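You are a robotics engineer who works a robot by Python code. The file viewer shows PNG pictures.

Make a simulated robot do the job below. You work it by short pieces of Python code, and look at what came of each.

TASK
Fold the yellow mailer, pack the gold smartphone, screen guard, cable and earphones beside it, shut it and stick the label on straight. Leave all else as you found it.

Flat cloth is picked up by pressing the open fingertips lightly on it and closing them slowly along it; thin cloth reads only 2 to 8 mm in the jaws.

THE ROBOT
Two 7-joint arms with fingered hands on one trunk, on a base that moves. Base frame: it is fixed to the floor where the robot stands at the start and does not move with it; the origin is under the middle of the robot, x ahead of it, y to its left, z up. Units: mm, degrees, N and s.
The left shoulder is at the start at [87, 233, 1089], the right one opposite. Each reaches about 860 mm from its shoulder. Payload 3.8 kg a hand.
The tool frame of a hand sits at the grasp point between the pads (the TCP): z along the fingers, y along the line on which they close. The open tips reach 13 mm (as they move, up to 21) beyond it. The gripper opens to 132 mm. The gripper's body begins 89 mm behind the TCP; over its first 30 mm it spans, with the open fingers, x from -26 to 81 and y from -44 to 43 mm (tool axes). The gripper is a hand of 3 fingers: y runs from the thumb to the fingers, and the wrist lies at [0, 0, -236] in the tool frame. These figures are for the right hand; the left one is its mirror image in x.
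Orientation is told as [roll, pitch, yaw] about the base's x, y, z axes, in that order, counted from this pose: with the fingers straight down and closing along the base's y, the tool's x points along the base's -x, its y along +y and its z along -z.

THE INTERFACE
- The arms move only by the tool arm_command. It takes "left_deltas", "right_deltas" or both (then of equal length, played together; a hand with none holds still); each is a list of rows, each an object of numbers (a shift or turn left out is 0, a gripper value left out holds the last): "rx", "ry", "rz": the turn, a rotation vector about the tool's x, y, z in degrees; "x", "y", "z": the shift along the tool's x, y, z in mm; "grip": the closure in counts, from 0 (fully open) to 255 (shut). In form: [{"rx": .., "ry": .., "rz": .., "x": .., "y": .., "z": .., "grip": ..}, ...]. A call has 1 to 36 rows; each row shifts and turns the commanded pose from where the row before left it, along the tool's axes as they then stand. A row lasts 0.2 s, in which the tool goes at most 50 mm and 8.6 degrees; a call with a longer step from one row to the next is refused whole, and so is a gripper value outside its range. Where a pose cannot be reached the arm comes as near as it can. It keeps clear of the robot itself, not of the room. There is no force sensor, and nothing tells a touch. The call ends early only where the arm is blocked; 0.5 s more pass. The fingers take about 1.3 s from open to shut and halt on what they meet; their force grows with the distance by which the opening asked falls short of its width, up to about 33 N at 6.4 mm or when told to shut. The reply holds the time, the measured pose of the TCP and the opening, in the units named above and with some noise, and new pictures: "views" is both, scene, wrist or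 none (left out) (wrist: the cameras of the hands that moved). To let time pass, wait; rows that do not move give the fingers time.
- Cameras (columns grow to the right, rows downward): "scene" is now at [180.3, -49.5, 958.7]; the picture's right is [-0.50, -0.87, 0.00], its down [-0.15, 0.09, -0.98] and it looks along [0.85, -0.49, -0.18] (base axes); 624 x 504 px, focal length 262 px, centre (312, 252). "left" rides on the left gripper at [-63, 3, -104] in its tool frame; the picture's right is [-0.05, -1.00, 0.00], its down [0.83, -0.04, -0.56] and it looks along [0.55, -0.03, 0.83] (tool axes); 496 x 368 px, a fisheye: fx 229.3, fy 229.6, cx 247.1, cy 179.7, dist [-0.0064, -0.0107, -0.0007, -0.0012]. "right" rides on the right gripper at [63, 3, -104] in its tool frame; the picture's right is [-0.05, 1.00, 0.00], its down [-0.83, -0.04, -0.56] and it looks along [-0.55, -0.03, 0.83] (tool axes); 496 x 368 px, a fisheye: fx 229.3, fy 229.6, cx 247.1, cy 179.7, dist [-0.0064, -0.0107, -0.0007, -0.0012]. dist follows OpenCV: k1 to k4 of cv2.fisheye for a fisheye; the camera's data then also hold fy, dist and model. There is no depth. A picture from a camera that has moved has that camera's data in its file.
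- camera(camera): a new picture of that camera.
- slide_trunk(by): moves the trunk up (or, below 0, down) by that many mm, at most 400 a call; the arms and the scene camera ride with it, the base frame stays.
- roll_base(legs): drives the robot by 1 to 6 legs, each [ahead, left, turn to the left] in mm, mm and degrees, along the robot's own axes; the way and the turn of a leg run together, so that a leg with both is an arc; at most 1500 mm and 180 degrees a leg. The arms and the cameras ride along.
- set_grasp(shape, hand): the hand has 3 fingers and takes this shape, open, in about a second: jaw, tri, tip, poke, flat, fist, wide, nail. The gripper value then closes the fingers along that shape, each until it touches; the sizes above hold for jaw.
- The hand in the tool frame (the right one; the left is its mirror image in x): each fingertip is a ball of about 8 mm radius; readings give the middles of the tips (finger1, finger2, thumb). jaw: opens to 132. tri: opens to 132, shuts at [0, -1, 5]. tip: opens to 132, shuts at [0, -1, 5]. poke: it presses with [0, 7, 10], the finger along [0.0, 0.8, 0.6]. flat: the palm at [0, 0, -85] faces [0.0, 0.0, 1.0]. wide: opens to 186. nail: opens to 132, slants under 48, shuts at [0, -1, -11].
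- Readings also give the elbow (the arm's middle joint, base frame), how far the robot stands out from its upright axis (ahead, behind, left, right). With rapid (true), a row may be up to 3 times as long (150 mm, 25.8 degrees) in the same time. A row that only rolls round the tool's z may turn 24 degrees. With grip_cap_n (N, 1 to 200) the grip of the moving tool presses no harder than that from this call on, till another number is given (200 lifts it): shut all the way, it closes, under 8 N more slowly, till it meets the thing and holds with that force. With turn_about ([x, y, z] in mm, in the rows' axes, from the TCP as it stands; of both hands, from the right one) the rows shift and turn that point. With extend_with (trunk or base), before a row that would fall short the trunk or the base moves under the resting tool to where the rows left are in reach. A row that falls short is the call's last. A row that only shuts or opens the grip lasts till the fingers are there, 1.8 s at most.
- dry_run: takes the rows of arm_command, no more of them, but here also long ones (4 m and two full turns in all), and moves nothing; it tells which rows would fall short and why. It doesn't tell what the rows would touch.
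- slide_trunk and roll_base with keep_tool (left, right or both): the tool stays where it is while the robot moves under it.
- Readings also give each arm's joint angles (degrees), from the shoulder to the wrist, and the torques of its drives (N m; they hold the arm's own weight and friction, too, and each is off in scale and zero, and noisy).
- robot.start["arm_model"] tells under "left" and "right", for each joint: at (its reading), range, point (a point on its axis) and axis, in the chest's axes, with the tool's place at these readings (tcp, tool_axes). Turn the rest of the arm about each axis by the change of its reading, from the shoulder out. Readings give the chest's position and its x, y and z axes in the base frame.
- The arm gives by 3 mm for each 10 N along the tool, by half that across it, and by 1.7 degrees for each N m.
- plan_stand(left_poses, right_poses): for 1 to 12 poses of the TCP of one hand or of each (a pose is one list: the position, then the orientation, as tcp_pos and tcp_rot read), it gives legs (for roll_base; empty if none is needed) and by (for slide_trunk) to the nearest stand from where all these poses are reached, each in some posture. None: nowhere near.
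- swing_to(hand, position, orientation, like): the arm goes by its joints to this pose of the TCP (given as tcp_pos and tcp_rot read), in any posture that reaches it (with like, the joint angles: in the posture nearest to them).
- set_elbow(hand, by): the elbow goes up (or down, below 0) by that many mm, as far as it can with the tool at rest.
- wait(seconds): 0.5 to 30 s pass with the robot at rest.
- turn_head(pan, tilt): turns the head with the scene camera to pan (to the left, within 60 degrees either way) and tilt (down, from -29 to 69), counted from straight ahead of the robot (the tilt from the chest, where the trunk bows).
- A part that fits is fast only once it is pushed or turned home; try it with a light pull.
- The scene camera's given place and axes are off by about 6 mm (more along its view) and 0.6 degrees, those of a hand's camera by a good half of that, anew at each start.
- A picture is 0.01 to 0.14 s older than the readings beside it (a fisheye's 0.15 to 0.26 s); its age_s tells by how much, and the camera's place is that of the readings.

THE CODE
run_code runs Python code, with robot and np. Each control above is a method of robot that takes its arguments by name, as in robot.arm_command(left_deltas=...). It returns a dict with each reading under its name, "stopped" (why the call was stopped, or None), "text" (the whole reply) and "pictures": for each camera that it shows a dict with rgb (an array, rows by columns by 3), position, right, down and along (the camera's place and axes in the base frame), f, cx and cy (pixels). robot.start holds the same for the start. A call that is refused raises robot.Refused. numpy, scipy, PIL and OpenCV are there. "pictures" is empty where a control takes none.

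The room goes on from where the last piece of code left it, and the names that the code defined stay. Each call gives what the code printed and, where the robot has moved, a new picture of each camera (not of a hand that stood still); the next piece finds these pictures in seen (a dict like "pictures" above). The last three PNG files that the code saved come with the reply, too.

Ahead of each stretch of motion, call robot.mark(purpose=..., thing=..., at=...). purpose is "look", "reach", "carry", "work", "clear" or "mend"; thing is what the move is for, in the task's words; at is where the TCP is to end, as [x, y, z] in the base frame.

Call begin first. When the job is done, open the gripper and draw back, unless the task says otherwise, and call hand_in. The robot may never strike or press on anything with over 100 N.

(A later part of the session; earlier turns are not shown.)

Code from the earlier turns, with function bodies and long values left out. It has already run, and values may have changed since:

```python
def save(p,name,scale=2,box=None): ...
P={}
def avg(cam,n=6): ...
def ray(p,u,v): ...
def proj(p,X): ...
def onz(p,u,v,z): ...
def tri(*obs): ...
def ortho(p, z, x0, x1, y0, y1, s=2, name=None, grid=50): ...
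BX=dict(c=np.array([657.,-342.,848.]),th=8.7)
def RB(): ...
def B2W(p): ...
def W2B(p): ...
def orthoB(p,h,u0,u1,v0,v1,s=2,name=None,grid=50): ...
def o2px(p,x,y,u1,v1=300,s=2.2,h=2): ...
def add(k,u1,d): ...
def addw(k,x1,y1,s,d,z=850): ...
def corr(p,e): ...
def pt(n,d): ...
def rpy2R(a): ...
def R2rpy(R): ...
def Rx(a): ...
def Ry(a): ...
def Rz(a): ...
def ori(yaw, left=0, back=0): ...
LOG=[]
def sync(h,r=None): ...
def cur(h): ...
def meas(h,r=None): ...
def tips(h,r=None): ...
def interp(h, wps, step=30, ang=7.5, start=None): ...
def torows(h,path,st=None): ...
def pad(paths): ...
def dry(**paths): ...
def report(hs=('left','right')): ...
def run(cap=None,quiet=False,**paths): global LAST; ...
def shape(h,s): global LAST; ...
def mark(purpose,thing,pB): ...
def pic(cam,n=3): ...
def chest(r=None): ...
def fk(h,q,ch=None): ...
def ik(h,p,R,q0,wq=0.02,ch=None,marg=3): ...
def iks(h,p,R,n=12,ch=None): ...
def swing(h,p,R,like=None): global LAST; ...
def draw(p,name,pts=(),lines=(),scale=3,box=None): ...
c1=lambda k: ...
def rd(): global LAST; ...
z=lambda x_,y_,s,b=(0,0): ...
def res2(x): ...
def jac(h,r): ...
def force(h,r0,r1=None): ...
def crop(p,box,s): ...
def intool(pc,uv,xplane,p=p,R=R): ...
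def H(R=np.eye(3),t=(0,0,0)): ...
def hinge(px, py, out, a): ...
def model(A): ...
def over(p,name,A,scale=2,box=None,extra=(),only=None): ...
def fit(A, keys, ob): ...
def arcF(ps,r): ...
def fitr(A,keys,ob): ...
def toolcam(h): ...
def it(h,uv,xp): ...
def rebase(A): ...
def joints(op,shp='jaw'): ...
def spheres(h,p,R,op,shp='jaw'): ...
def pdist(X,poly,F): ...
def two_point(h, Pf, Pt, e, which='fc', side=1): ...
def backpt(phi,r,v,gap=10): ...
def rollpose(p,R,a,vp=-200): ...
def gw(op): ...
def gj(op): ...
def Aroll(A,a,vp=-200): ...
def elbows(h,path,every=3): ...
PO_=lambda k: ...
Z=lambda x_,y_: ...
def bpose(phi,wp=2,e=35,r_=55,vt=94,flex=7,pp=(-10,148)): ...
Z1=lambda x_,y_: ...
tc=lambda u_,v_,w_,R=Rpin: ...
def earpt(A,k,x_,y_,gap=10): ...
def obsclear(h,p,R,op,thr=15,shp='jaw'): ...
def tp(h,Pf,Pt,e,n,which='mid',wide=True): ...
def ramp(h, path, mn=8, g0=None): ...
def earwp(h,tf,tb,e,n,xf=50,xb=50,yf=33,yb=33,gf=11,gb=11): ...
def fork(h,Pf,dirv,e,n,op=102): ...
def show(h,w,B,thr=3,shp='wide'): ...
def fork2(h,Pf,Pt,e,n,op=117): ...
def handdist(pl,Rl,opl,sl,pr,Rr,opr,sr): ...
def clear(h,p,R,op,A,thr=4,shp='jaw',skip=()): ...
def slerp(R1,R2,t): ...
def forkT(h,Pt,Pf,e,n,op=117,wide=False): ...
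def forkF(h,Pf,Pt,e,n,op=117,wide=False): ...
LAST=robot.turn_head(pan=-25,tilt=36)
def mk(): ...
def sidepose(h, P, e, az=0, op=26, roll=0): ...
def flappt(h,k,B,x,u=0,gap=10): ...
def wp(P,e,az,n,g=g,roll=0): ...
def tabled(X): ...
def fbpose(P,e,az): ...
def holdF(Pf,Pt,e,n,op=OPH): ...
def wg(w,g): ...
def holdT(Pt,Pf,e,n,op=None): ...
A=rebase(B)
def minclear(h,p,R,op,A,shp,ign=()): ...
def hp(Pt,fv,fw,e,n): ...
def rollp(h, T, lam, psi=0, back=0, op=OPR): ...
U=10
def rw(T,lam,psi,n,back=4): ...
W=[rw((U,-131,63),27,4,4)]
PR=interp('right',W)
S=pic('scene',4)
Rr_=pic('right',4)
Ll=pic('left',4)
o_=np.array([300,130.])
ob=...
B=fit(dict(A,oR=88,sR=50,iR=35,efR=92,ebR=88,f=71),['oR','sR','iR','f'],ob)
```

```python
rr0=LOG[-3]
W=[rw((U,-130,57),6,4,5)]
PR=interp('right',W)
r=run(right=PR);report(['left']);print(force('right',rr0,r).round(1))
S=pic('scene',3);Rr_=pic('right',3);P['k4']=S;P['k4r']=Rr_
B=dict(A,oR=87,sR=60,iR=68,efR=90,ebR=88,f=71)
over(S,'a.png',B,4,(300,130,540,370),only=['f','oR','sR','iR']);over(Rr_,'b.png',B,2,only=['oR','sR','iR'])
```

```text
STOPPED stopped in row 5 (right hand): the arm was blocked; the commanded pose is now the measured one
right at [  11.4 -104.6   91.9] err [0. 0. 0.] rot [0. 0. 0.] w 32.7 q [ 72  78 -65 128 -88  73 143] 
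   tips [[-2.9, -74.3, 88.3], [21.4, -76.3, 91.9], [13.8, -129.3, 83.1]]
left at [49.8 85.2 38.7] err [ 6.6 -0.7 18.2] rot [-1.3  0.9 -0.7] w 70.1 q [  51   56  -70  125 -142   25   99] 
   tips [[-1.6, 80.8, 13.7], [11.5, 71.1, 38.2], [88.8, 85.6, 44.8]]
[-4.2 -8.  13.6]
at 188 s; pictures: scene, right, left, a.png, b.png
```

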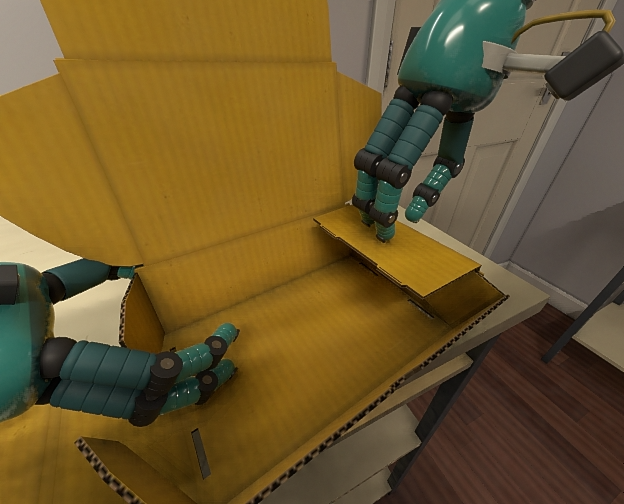

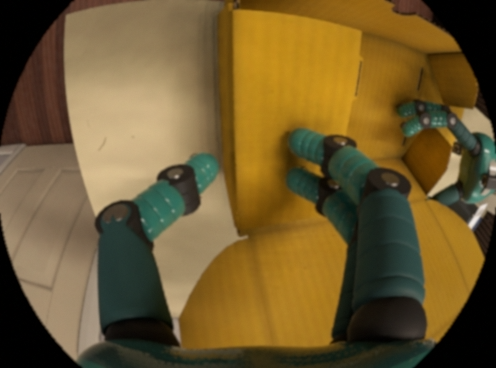

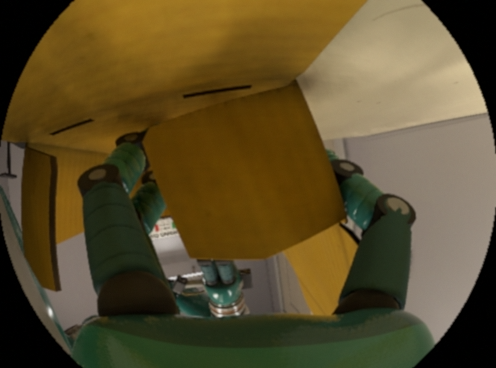

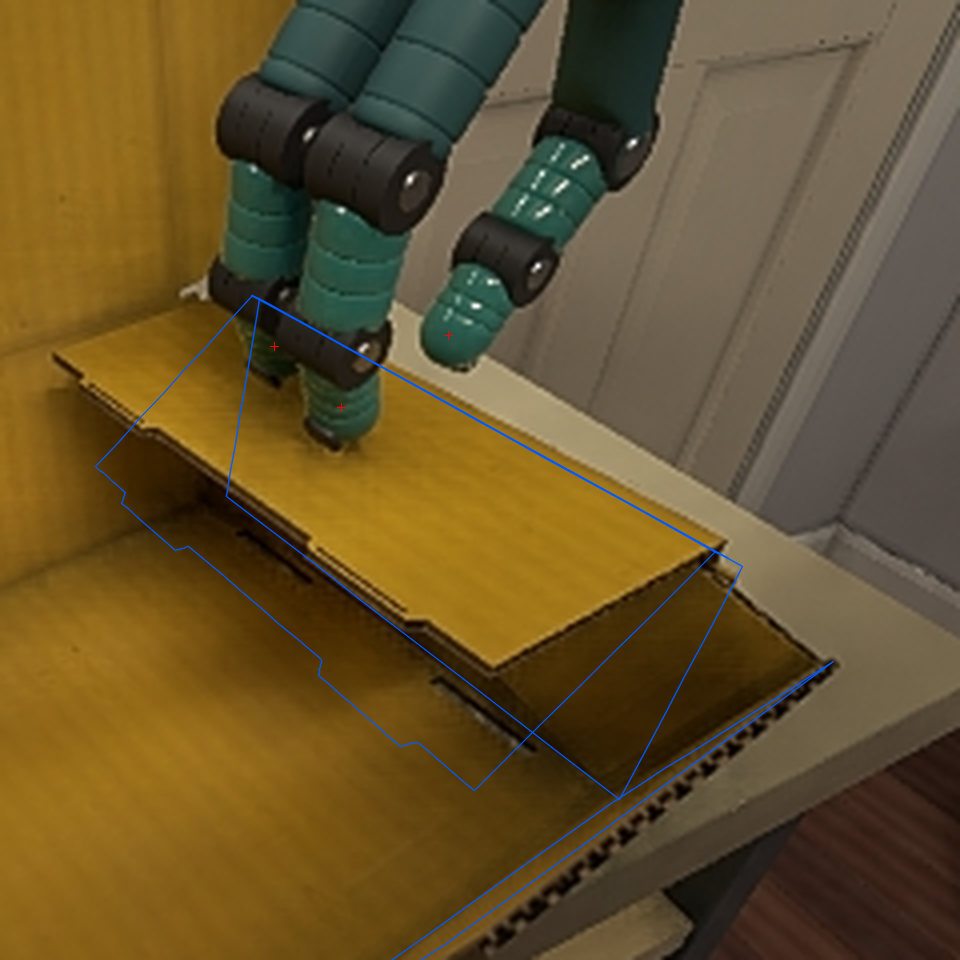

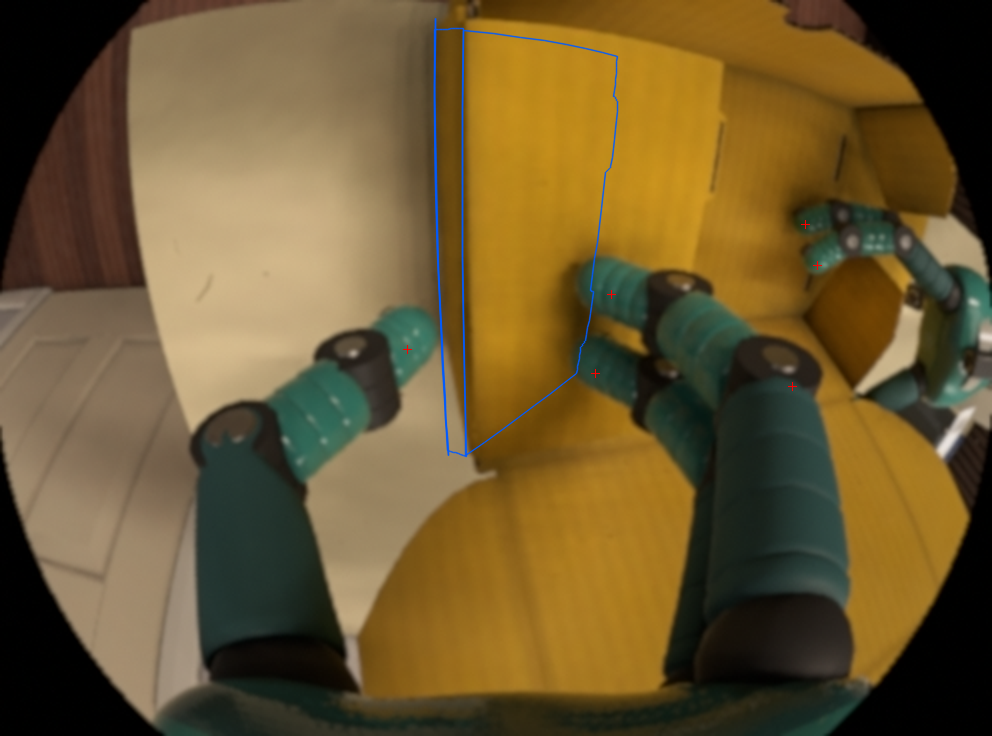

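```python
sync('left');rd();report()
S=pic('scene',3);Rr_=pic('right',3);Ll=pic('left',3);P['k5']=S;P['k5r']=Rr_;P['k5l']=Ll
over(S,'a.png',dict(A,oR=87,sR=55,iR=40,efR=100,ebR=88,f=71,b=78),2);save(Ll,'b.png',2)
```

```text
left at [48.5 86.  41.3] err [-1.3  0.9  2.6] rot [ 0.  -0.7  0.3] w 62.1 q [  50   55  -70  125 -143   25   99] 
   tips [[7.6, 81.9, 17.8], [14.1, 71.6, 41.1], [86.2, 86.6, 47.0]]
right at [  10.7 -102.4   91. ] err [-0.7  2.2 -0.9] rot [-0.5 -0.5 -0. ] w 37.4 q [ 72  78 -65 128 -88  73 143] 
   tips [[-4.2, -67.8, 89.9], [21.0, -74.3, 90.8], [13.2, -127.2, 82.5]]
at 189 s; pictures: scene, right, a.png, b.png
```

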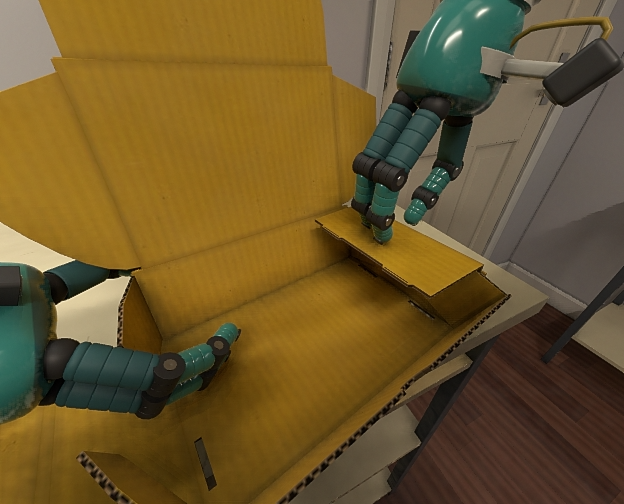

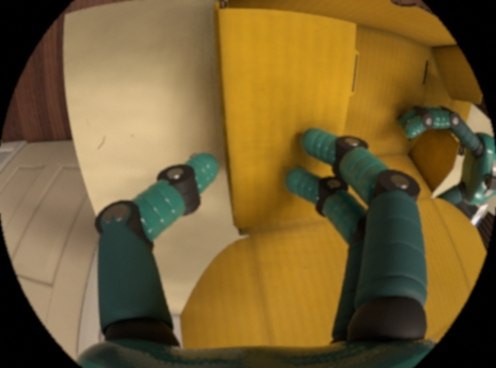

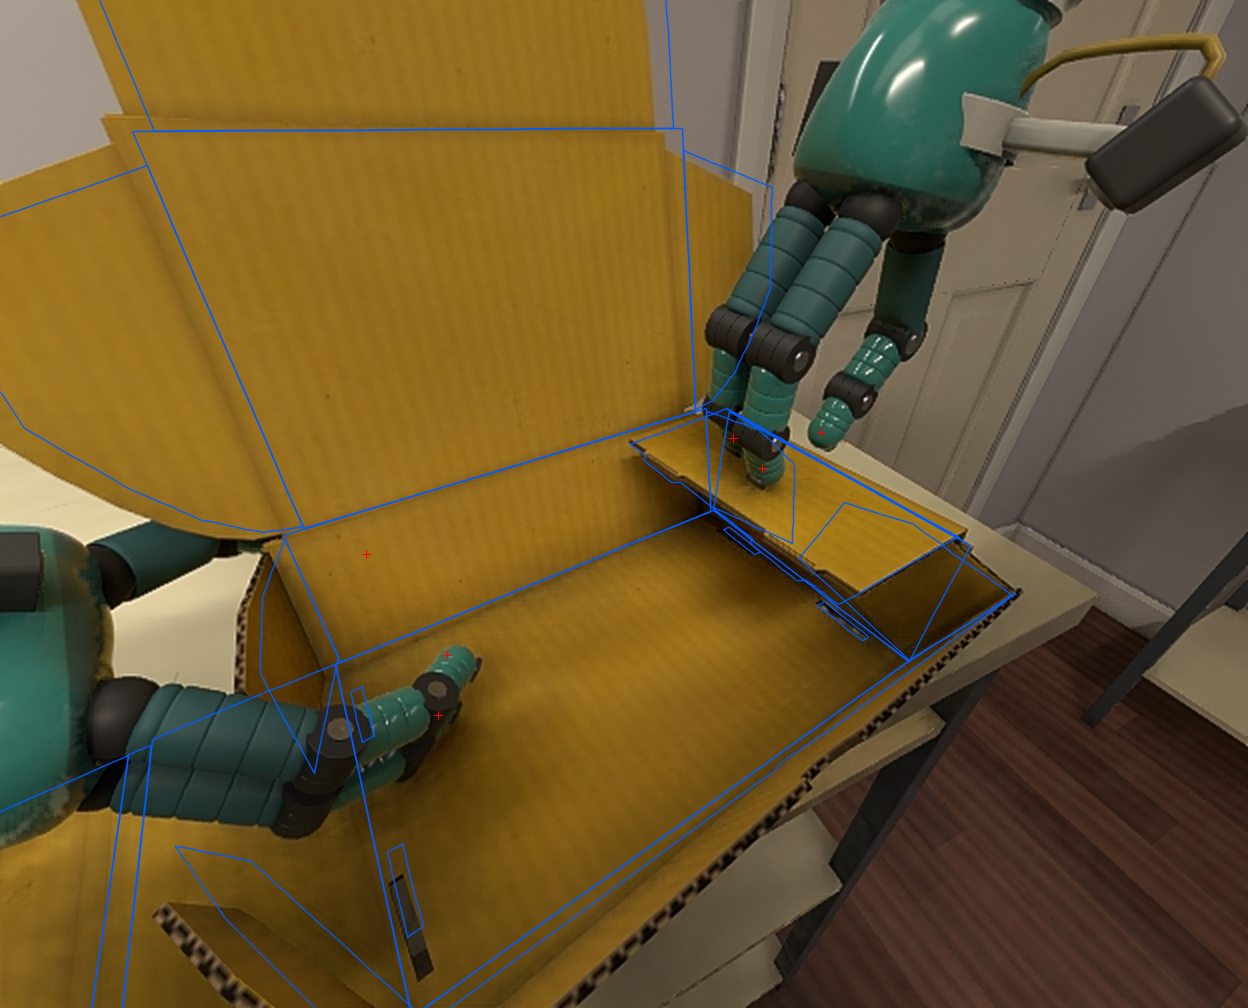

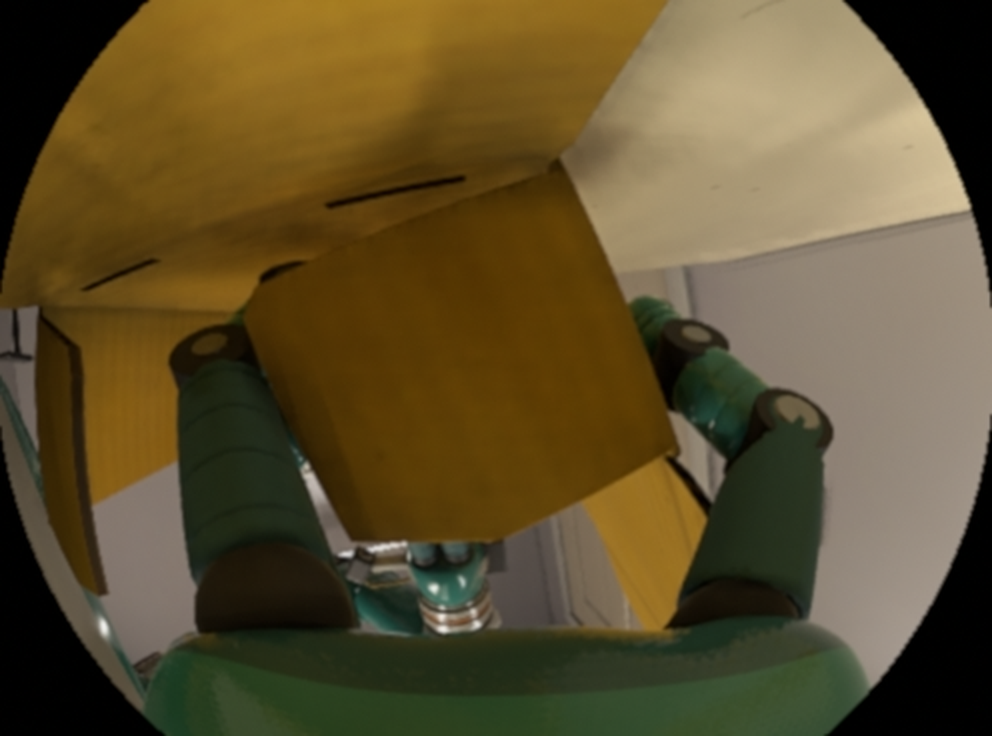

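```python
ob=[(S,'base',(-52,109.7),np.array([426,977])/2),(S,'base',(-24,109.7),np.array([396,878])/2),(S,'base',(-24,-109.7),np.array([820,605])/2),(S,'lid',(140,105.5),np.array([105,115])/2),(S,'lid',(140,-105.5),np.array([664,132])/2),(S,'lid',(0,105.5),np.array([286,537])/2),
(S,'iR',(66.7,-66.4),np.array([862,592])/2),(S,'iR',(66.7,66.4),np.array([630,441])/2),(S,'iR',(0,-68.5),np.array([966,533])/2),(S,'f',(69.7,113.3),np.array([1019,592])/2),(S,'efL',(67.5,51),np.array([165,906])/2),(S,'ebL',(67.5,-51),np.array([243,690])/2),
(Ll,'base',(71.5,115.5),np.array([560,158])/2),(Ll,'base',(52,109.7),np.array([464,179])/2),(Ll,'base',(24,109.7),np.array([327,206])/2),(Ll,'b',(69.7,113.3),np.array([680,455])/2)]
B=fit(dict(A,oR=87,sR=55,iR=40,efR=102,ebR=90,f=71,b=76,th=3),['u','v','th','b','lid','f','efL','ebL','oR','iR'],ob)
over(S,'a.png',B,2);over(Ll,'b.png',B,2,only=['efL','ebL','b','f','dL','base'])
```

```text
{'u': -6.1, 'v': 1.7, 'th': 2.5, 'b': 75.0, 'lid': 2.8, 'f': 71.2, 'efL': 60.7, 'ebL': 77.8, 'oR': 84.2, 'iR': 37.8} res [ -0.   -4.8   1.9   0.4   0.5  -0.2  -1.1  10.6   0.   -0.6   2.3   3.2  -0.7   0.6   1.1  -2.    0.1   0.1   0.8  -0.4  -0.5  -0.4   0.2   0.8  -3.9 -13.5
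  -0.8 -13.5   6.1 -15.1   0.4 -18.9]
at 189 s; pictures: a.png, b.png
```

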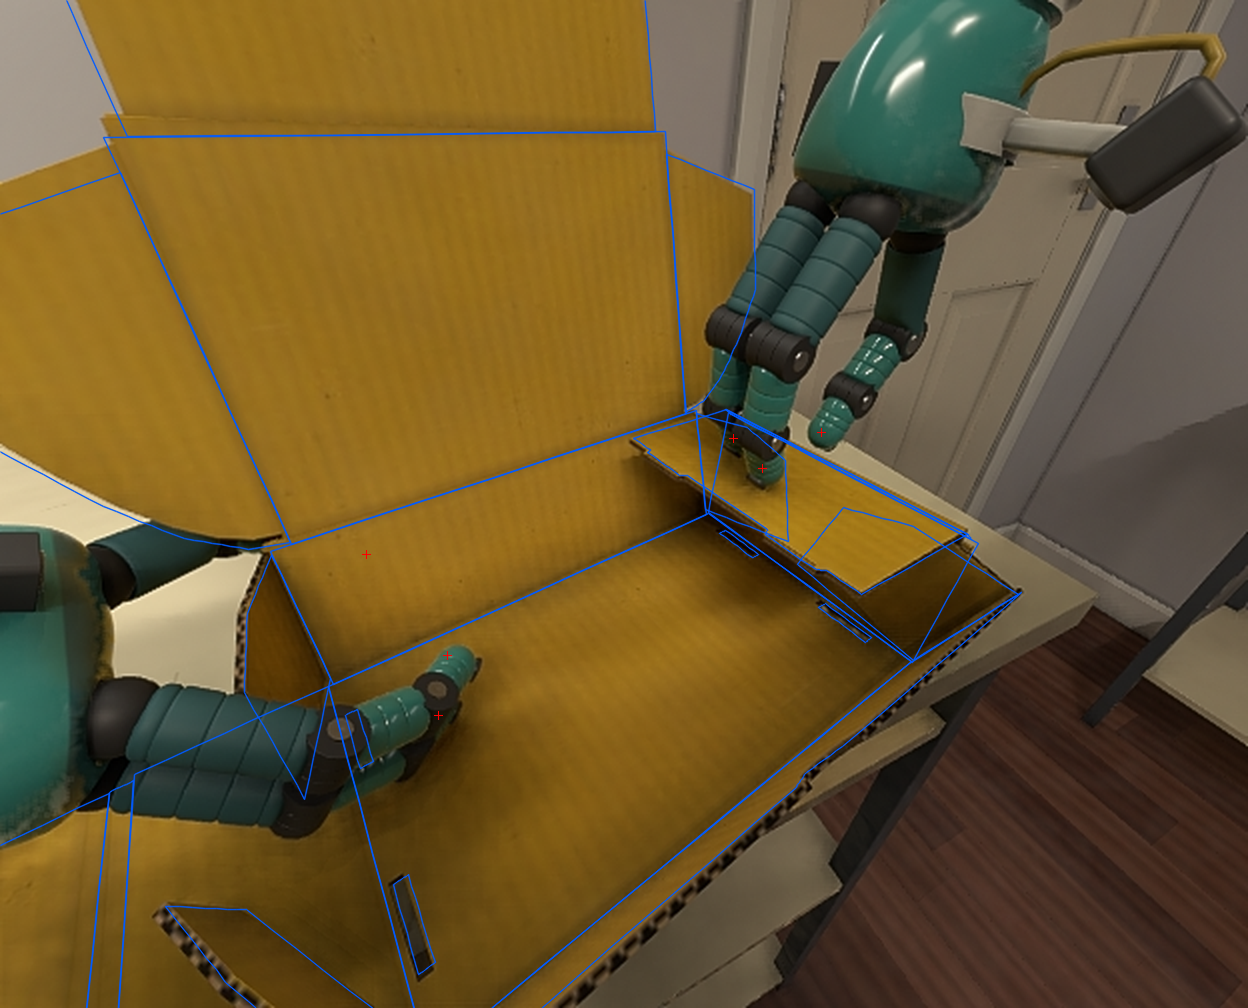

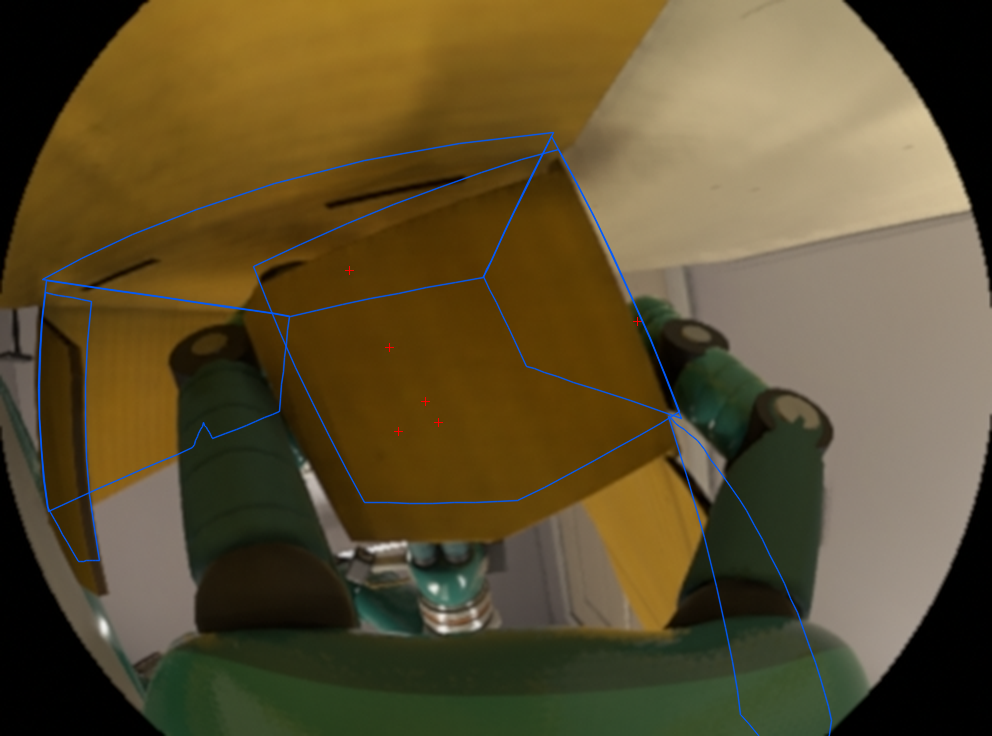

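```python
B=fit(dict(B),['u','v','th','w','roll','b','lid','f','efL','ebL','oR','iR'],ob)
A=rebase(B);A.update(w=0,roll=0);print(BX,A);report()
print(clear('left',*meas('left'),62,dict(A,w=B['w'],roll=B['roll']),4,'wide'))
def vp(v,w,e,op,n,du=0,dw=0):
    p,R,op_,a=two_point('left',(du-op/2-8,v,w+dw),(du+op/2+8,v,w),e,'mid',1);return (p,R,gw(op),n)
for w in[vp(135,45,30,184,2),vp(108,42,30,184,2,dw=-4),vp(106,42,30,184,2,dw=-4)]: show('left',w,A,6,'wide')
w=vp(106,42,30,184,2,dw=-4)
for op,ang in[(170,80),(160,85),(150,90)]: show('left',(w[0]+[0,0,8],w[1],gw(op)),dict(A,f=ang,b=ang),4,'wide')
```

```text
{'u': -6.9, 'v': 2.5, 'th': 3.7, 'w': 3.2, 'roll': 1.9, 'b': 76.4, 'lid': -0.6, 'f': 69.1, 'efL': 62.1, 'ebL': 78.4, 'oR': 85.0, 'iR': 39.5} res [-0.5 -3.1  0.1  1.  -1.  -0.7  0.4 -1.7 -0.3  0.6 -0.7 -0.3  0.   0.6  0.3 -0.7 -1.  -1.2  3.2 -0.1 -2.1 -1.5 -0.1 -0.5 -6.4 -0.6 -4.9 -0.3  0.6 -0.6 -6.5
 -1. ]
{'c': array([ 551.3, -416.6,  849.3]), 'th': np.float64(18.03900597845893)} {'u': 0, 'v': 0, 'th': 0, 'w': 0, 'roll': 0, 'pitch': 0, 'f': np.float64(69.08976817557175), 'b': np.float64(76.40550175338376), 'lid': np.float64(-0.6250491531957456), 'tuck': 0, 'efL': np.float64(62.081561677614005), 'efR': 102, 'ebL': np.float64(78.38087259292854), 'ebR': 90, 'oL': 0, 'oR': np.float64(84.96272977676014), 'sL': 0, 'sR': 55, 'iL': 0, 'iR': np.float64(39.51370711495513), 'dL': np.float64(2.9112307132495956), 'dR': np.float64(-0.1800402664139274)}
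left at [60.7 79.8 41.3] err [-1.3  0.9  2.6] rot [-0.  -0.7  0.3] w 62.1 q [  50   55  -70  125 -143   25   99] 
   tips [[19.6, 78.2, 17.8], [25.5, 67.6, 41.1], [98.4, 77.9, 47.0]]
right at [  10.9 -105.8   91. ] err [-0.5  2.3 -0.9] rot [-0.5 -0.5 -0. ] w 37.4 q [ 72  78 -65 128 -88  73 143] 
   tips [[-1.8, -70.4, 89.9], [23.0, -78.5, 90.8], [11.8, -130.7, 82.5]]
{'fcL1:ebL': 0, 'fcL2:ebL': -1, 'fbL2:ebL': 4, 'thL2:dL': -1}
TCP [  0. 124.  39.] fc [-101.  141.   35.] fb [-101.  129.   55.] th [101. 135.  45.] op 184 {} {}
TCP [ 0. 97. 34.] fc [-101.  114.   28.] fb [-101.  102.   48.] th [101. 108.  42.] op 184 {'fcL0:f': 4, 'fbtip:f': 1, 'fbL0:f': -9, 'fbL1:f': -1, 'thL0:b': 0, 'thL1:b': 3, 'fcL0:efL': 4, 'fbL0:efL': -10, 'fbL1:efL': -8, 'fbL2:efL': -1, 'thL0:ebL': 0, 'thL1:ebL': 2} {}
TCP [ 0. 95. 34.] fc [-101.  112.   28.] fb [-101.  100.   48.] th [101. 106.  42.] op 184 {'fcL0:f': 3, 'fbtip:f': 1, 'fbL0:f': -9, 'fbL1:f': -2, 'thL0:b': -1, 'thL1:b': 1, 'fcL0:efL': 2, 'fcL1:efL': 4, 'fbL0:efL': -9, 'fbL1:efL': -9, 'fbL2:efL': -3, 'thL0:ebL': -1, 'thL1:ebL': 0} {}
TCP [ 0. 95. 42.] fc [-93. 108.  33.] fb [-94.  96.  54.] th [ 94. 102.  48.] op 170 {'fcL0:f': 0, 'fcL1:f': 3, 'fbtip:f': 3, 'fbL0:f': -6, 'fbL1:f': -9, 'thtip:b': 4, 'thL0:b': -5, 'thL1:b': -3, 'fcL0:efL': 0, 'fcL1:efL': 2, 'fbL0:efL': -3, 'fbL1:efL': -10, 'fbL2:efL': 3, 'thL0:ebL': -5, 'thL1:ebL': -4} {}
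TCP [ 0. 95. 42.] fc [-88. 105.  32.] fb [-89.  93.  53.] th [89. 99. 46.] op 160 {'fcL0:f': -2, 'fcL1:f': 1, 'fbtip:f': 3, 'fbL0:f': -5, 'fbL1:f': -8, 'thtip:b': 3, 'thL0:b': -4, 'thL1:b': -5, 'fcL0:efL': -2, 'fcL1:efL': 0, 'fbL0:efL': 0, 'fbL1:efL': -8, 'fbL2:efL': 3, 'thL0:ebL': -3, 'thL1:ebL': -6} {}
TCP [ 0. 95. 42.] fc [-83. 102.  30.] fb [-83.  90.  51.] th [83. 96. 44.] op 150 {'fctip:f': 1, 'fcL0:f': -4, 'fcL1:f': -2, 'fbtip:f': 2, 'fbL0:f': -3, 'fbL1:f': -9, 'thtip:b': 2, 'thL0:b': -4, 'thL1:b': -6, 'fcL0:efL': -3, 'fcL1:efL': -2, 'fbL0:efL': 3, 'fbL1:efL': -9, 'fbL2:efL': 4, 'thL0:ebL': -1, 'thL1:ebL': -5} {}
at 189 s; pictures: none, as the robot has not moved
```

```python
pl,Rl=cur('left');plm=meas('left')[0]
def vp2(Pf,Pt,e,n,op):
    p,R,op_,a=two_point('left',Pf,Pt,e,'mid',1);return (p,R,gw(op),n)
wE=vp2((-107,112,46),(95,108,47),24,2,186);wE0=(wE[0]+[0,42,8],wE[1],gw(186),4)
W=[(pl+[-12,8,-2],Rl,gw(88),2),(pl+[-14,45,8],Rl,gw(88),2),(pl+[-18,82,22],slerp(Rl,wE[1],.1),gw(88),2),(wE[0]+[10,85,22],slerp(Rl,wE[1],.6),gw(186),3),(wE0[0],wE0[1],gw(186),3),wE]
PL=interp('left',W)
for w in PL: op=186*(1-w[2]/255);print(w[0].round(),round(op),clear('left',w[0],w[1],op,A,4,'wide'))
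dry(left=PL);elbows('left',PL,3)
```

```text
[56. 83. 38.] 88 {'thL2:dL': -5}
[50. 87. 37.] 88 {'fctip:base': 3, 'thL1:b': 4, 'fcL2:efL': 3, 'thL1:dL': 2, 'thL2:dL': -3}
[ 49. 105.  42.] 88 {'fcL1:efL': -3, 'fcL2:efL': -2, 'fbL2:efL': 2}
[ 48. 124.  47.] 88 {'fcL1:efL': -2, 'fbL1:efL': 2, 'fctip:ebL': 1, 'fcL0:ebL': 3}
[ 46. 142.  54.] 88 {'fcL0:efL': 4, 'fbL1:efL': 3}
[ 44. 161.  61.] 88 {}
[ 31. 168.  62.] 186 {}
[ 17. 176.  62.] 186 {}
[  4. 183.  63.] 186 {}
[  0. 169.  59.] 186 {}
[ -3. 154.  54.] 186 {}
[ -6. 140.  49.] 186 {}
[ -6. 119.  45.] 186 {}
[-6. 98. 41.] 186 {'fbL0:f': -3, 'fbL1:f': 3, 'thtip:b': 3, 'thL0:b': -2, 'fbL0:efL': -3, 'fbL1:efL': -1, 'thL0:ebL': -3, 'thL1:ebL': 2}
every row is in reach
left fingertips at the last pose, as now bent (base frame): [[473.0, -338.0, 877.0], [477.0, -346.0, 899.0], [557.0, -316.0, 890.0]]
0 [  50   56  -70  125 -143   24   99] 0.0 elbow [ -2. 578. 208.] wrist [ 22. 285. 156.]
3 [  49   65  -71  130 -141   20   98] 0.0 elbow [-20. 614. 236.] wrist [ 14. 326. 165.]
6 [  52   76  -78  134 -134    9   95] 0.0 elbow [-37. 647. 290.] wrist [  7. 375. 174.]
9 [  55   77  -85  135 -132    2   95] 0.0 elbow [-36. 647. 296.] wrist [ -5. 382. 161.]
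12 [  51   66  -80  131 -133    7   97] 0.0 elbow [-17. 615. 245.] wrist [ -2. 335. 141.]
13 [  50   61  -78  129 -135   11   98] 0.0 elbow [-13. 600. 223.] wrist [ -2. 314. 137.]
at 189 s; pictures: scene
```

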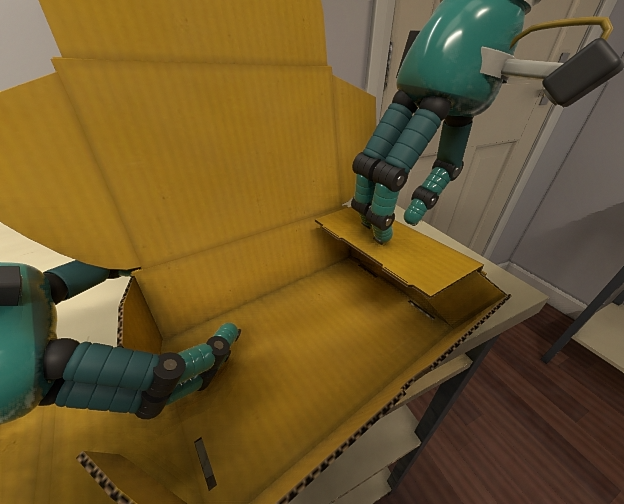

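```python
W[0]=(pl+[-11,10,-5],Rl,gw(88),2);W[1]=(pl+[-12,45,5],Rl,gw(88),2)
PL=interp('left',W[:-1])
pr,Rr=cur('right')
mark('mend','front and back walls of the yellow mailer, to hold both upright',wE[0])
r=run(left=PL,right=interp('right',[(pr+[0,1,-6],Rr,None,1)]))
S=pic('scene',3);Ll=pic('left',3);P['l1']=S;P['l1l']=Ll
over(S,'a.png',A,2);over(Ll,'b.png',A,2,only=['efL','ebL','b','f','dL','base','efR','ebR','iR'])
```

```text
left at [ -9.3 139.9  49.8] err [-3.1 -0.2  0.6] rot [ 0.2 -1.2 -0. ] w 185.2 q [  51   70  -81  133 -130    5   93] 
   tips [[-111.8, 158.8, 41.4], [-110.9, 147.8, 62.7], [91.8, 152.3, 59.3]]
right at [   9.8 -102.6   88.4] err [-1.6  4.5  2.5] rot [-0.2 -0.5 -0. ] w 35.6 q [ 71  78 -66 128 -89  72 144] 
   tips [[-2.2, -78.8, 86.3], [21.3, -76.8, 88.3], [10.7, -128.2, 80.0]]
at 192 s; pictures: scene, left, a.png, b.png
```

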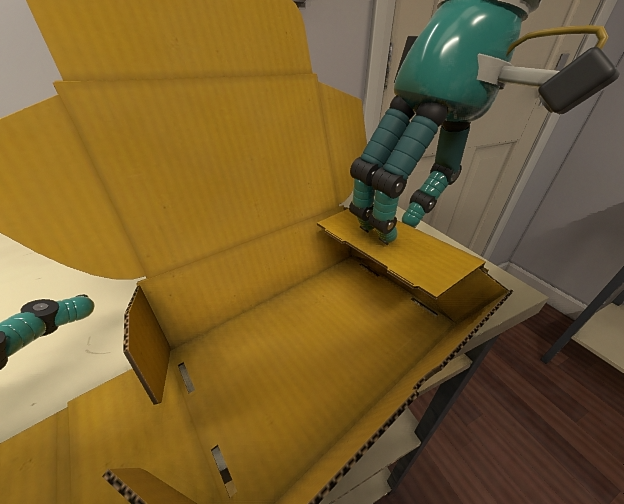

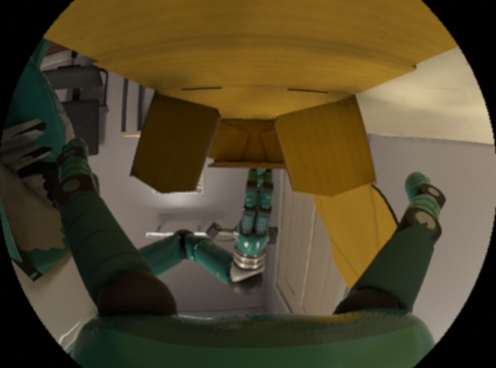

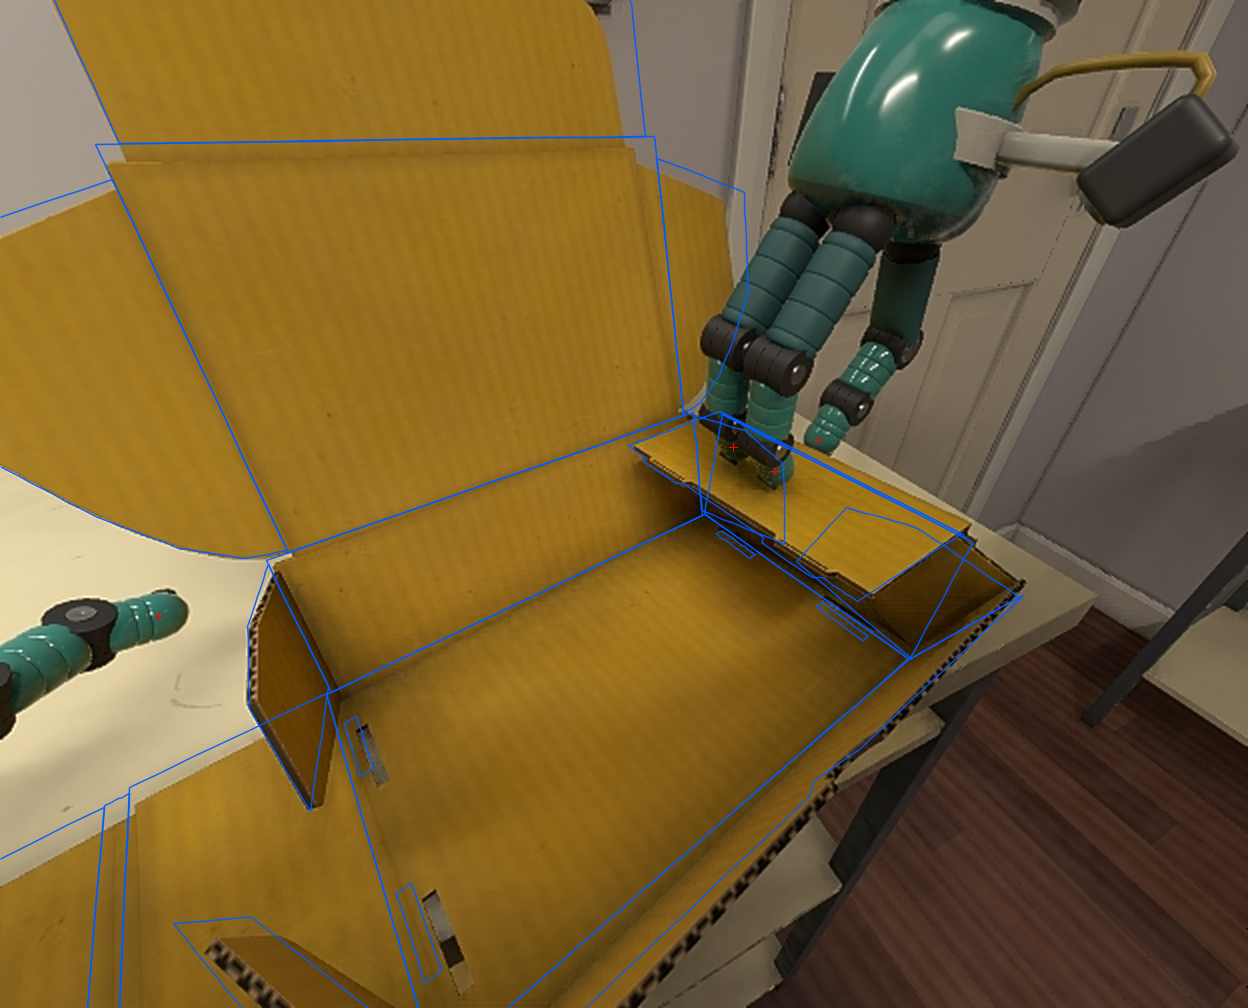

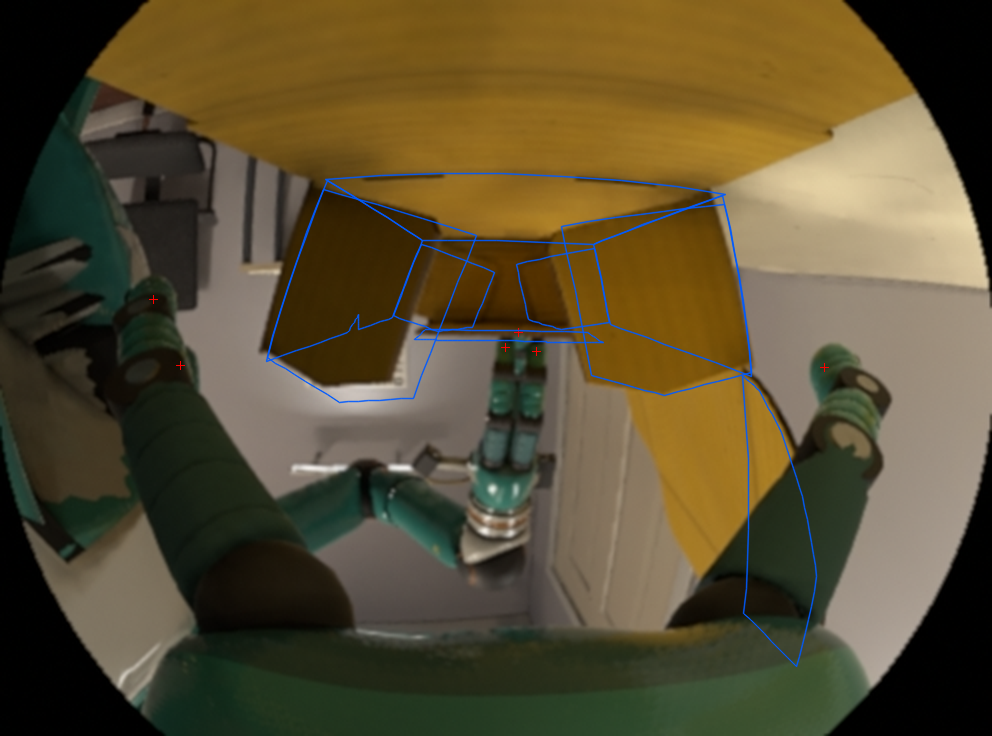

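```python
ob=[(S,'base',(-52,109.7),np.array([463,992])/2),(S,'base',(-24,109.7),np.array([430,892])/2),(S,'base',(52,109.7),np.array([364,725])/2),(S,'base',(24,109.7),np.array([381,785])/2),(S,'lid',(140,105.5),np.array([107,163])/2),(S,'lid',(140,-105.5),np.array([633,149])/2),(S,'lid',(0,105.5),np.array([292,552])/2),(S,'oL',(70.5,-72),np.array([135,802])/2),
(S,'iR',(66.7,-66.4),np.array([875,595])/2),(S,'iR',(66.7,66.4),np.array([635,448])/2),(S,'iR',(0,-68.5),np.array([970,523])/2),(S,'f',(69.7,113.3),np.array([1023,582])/2),(S,'efL',(67.5,51),np.array([216,942])/2),(S,'ebL',(67.5,-51),np.array([253,700])/2),
(Ll,'base',(71.5,115.5),np.array([716,187])/2),(Ll,'base',(-71.5,115.5),np.array([318,179])/2),(Ll,'b',(69.7,113.3),np.array([750,367])/2),(Ll,'f',(69.7,-113.3),np.array([263,350])/2)]
B=fit(dict(A,b=70,v=-5,u=-3),['u','v','th','w','roll','b','lid','f','efL','ebL','oR','iR'],ob)
over(S,'a.png',B,2);over(Ll,'b.png',B,2,only=['efL','ebL','b','f','dL','base','efR','ebR','iR'])
```

```text
{'u': -1.8, 'v': -5.0, 'th': 2.3, 'w': -1.7, 'roll': 0.0, 'b': 71.2, 'lid': 1.4, 'f': 68.9, 'efL': 61.8, 'ebL': 76.6, 'oR': 81.5, 'iR': 45.2} res [ 0.3 -5.6 -0.8  1.  -1.3  1.5  0.7 -2.5 -0.   0.6  0.3 -0.2  1.1  2.4  1.3  1.4 -1.2 -0.6  1.5  0.2 -1.8 -0.6  0.   1.  -1.6 -0.9 -0.1 -0.3 -4.6  0.2 -0.8
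  0.4 -0.4 -0.3 -0.8  1.3]
at 192 s; pictures: a.png, b.png
```

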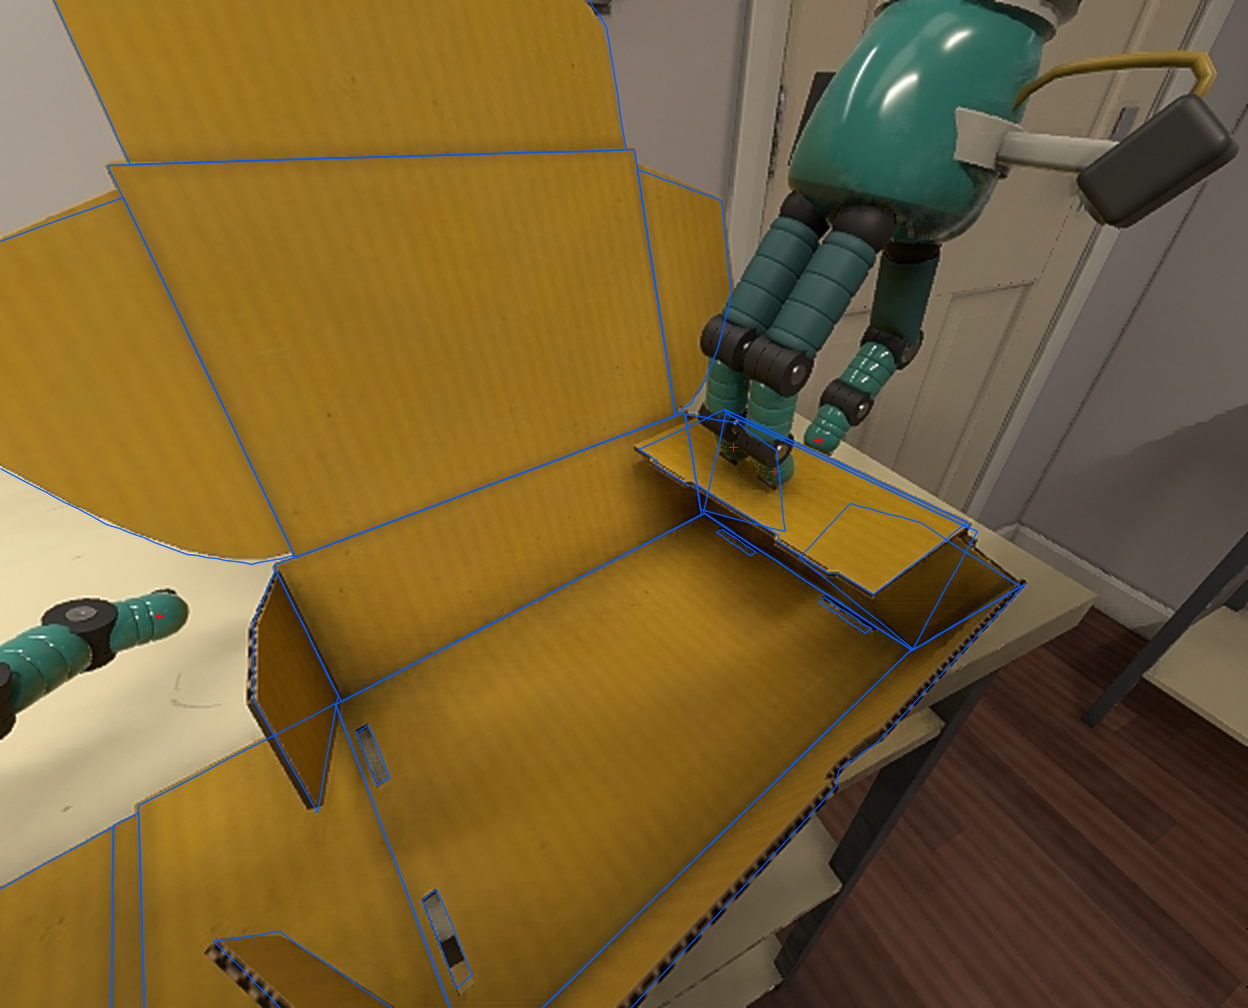

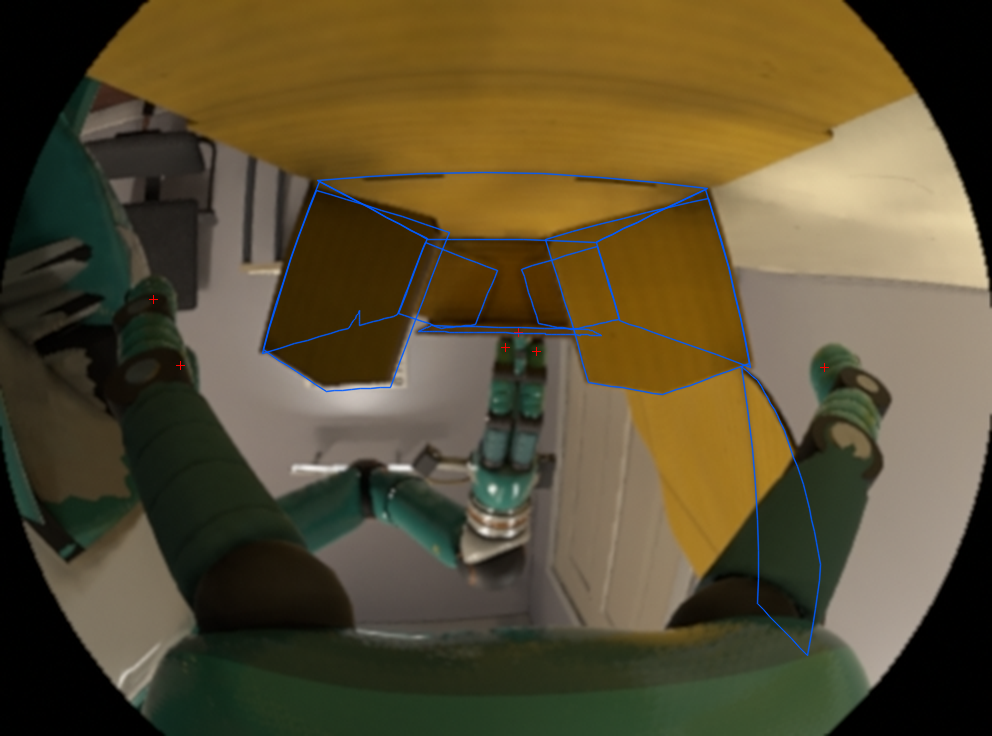

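```python
A=rebase(B);A.update(w=0,roll=0)
wE=vp2((-104,113,44),(98,109,46),25,3,186);show('left',wE,A,5,'wide')
E=np.array([-3,0,.6])
mark('work','front and back walls of the yellow mailer, to hold both upright',wE[0])
PL=interp('left',[(wE[0]-E,wE[1],gw(186),3)])
PL+=[(wE[0]-E+[1,0,1],wE[1],gw(168)),(wE[0]-E+[2,0,3],wE[1],gw(150))]+[(wE[0]-E+[3,0,4],wE[1],gw(150))]*4
r=run(left=PL,cap=200);report(['right'])
rd();print(LAST['left_fingertips'],LAST['left_width']);rd();print(LAST['left_fingertips'],LAST['left_width'])
S=pic('scene',1);Ll=pic('left',1);P['l2']=S;P['l2l']=Ll
over(S,'a.png',A,2);over(Ll,'b.png',A,2,only=['efL','ebL','b','f','dL','base','efR','ebR','iR'])
```

```text
TCP [-3. 99. 40.] fc [-105.  118.   33.] fb [-105.  108.   55.] th [ 99. 109.  46.] op 186 {'fbtip:f': 2, 'fbL0:f': -4, 'fbL1:f': 4, 'thtip:b': 2, 'thL0:b': -4, 'fbtip:efL': 4, 'fbL0:efL': -4, 'fbL1:efL': -1, 'thtip:ebL': 4, 'thL0:ebL': -3, 'thL1:ebL': 3} {}
left at [  0.5 102.2  43.1] err [-2.4  3.   0.2] rot [ 0.1 -2.  -0.1] w 157.2 q [  43   59  -70  131 -139   18   99] 
   tips [[-80.3, 109.0, 28.5], [-89.2, 104.4, 51.7], [85.3, 103.0, 47.5]]
right at [   8.9 -101.1   89. ] err [-0.2  1.4  3.1] rot [-1.  -0.7 -0.4] w 32.7 q [ 71  78 -66 128 -90  73 144] 
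   tips [[-2.4, -78.7, 86.9], [21.6, -75.8, 88.6], [9.3, -126.7, 79.6]]
[[-12.1, 79.3, -0.2], [12.2, 87.6, -4.2], [0.3, -86.1, -2.6]] 154.1
[[-12.7, 79.0, 0.8], [11.8, 86.2, -4.6], [0.2, -87.1, -4.2]] 159.8
at 196 s; pictures: scene, right, left, a.png, b.png
```

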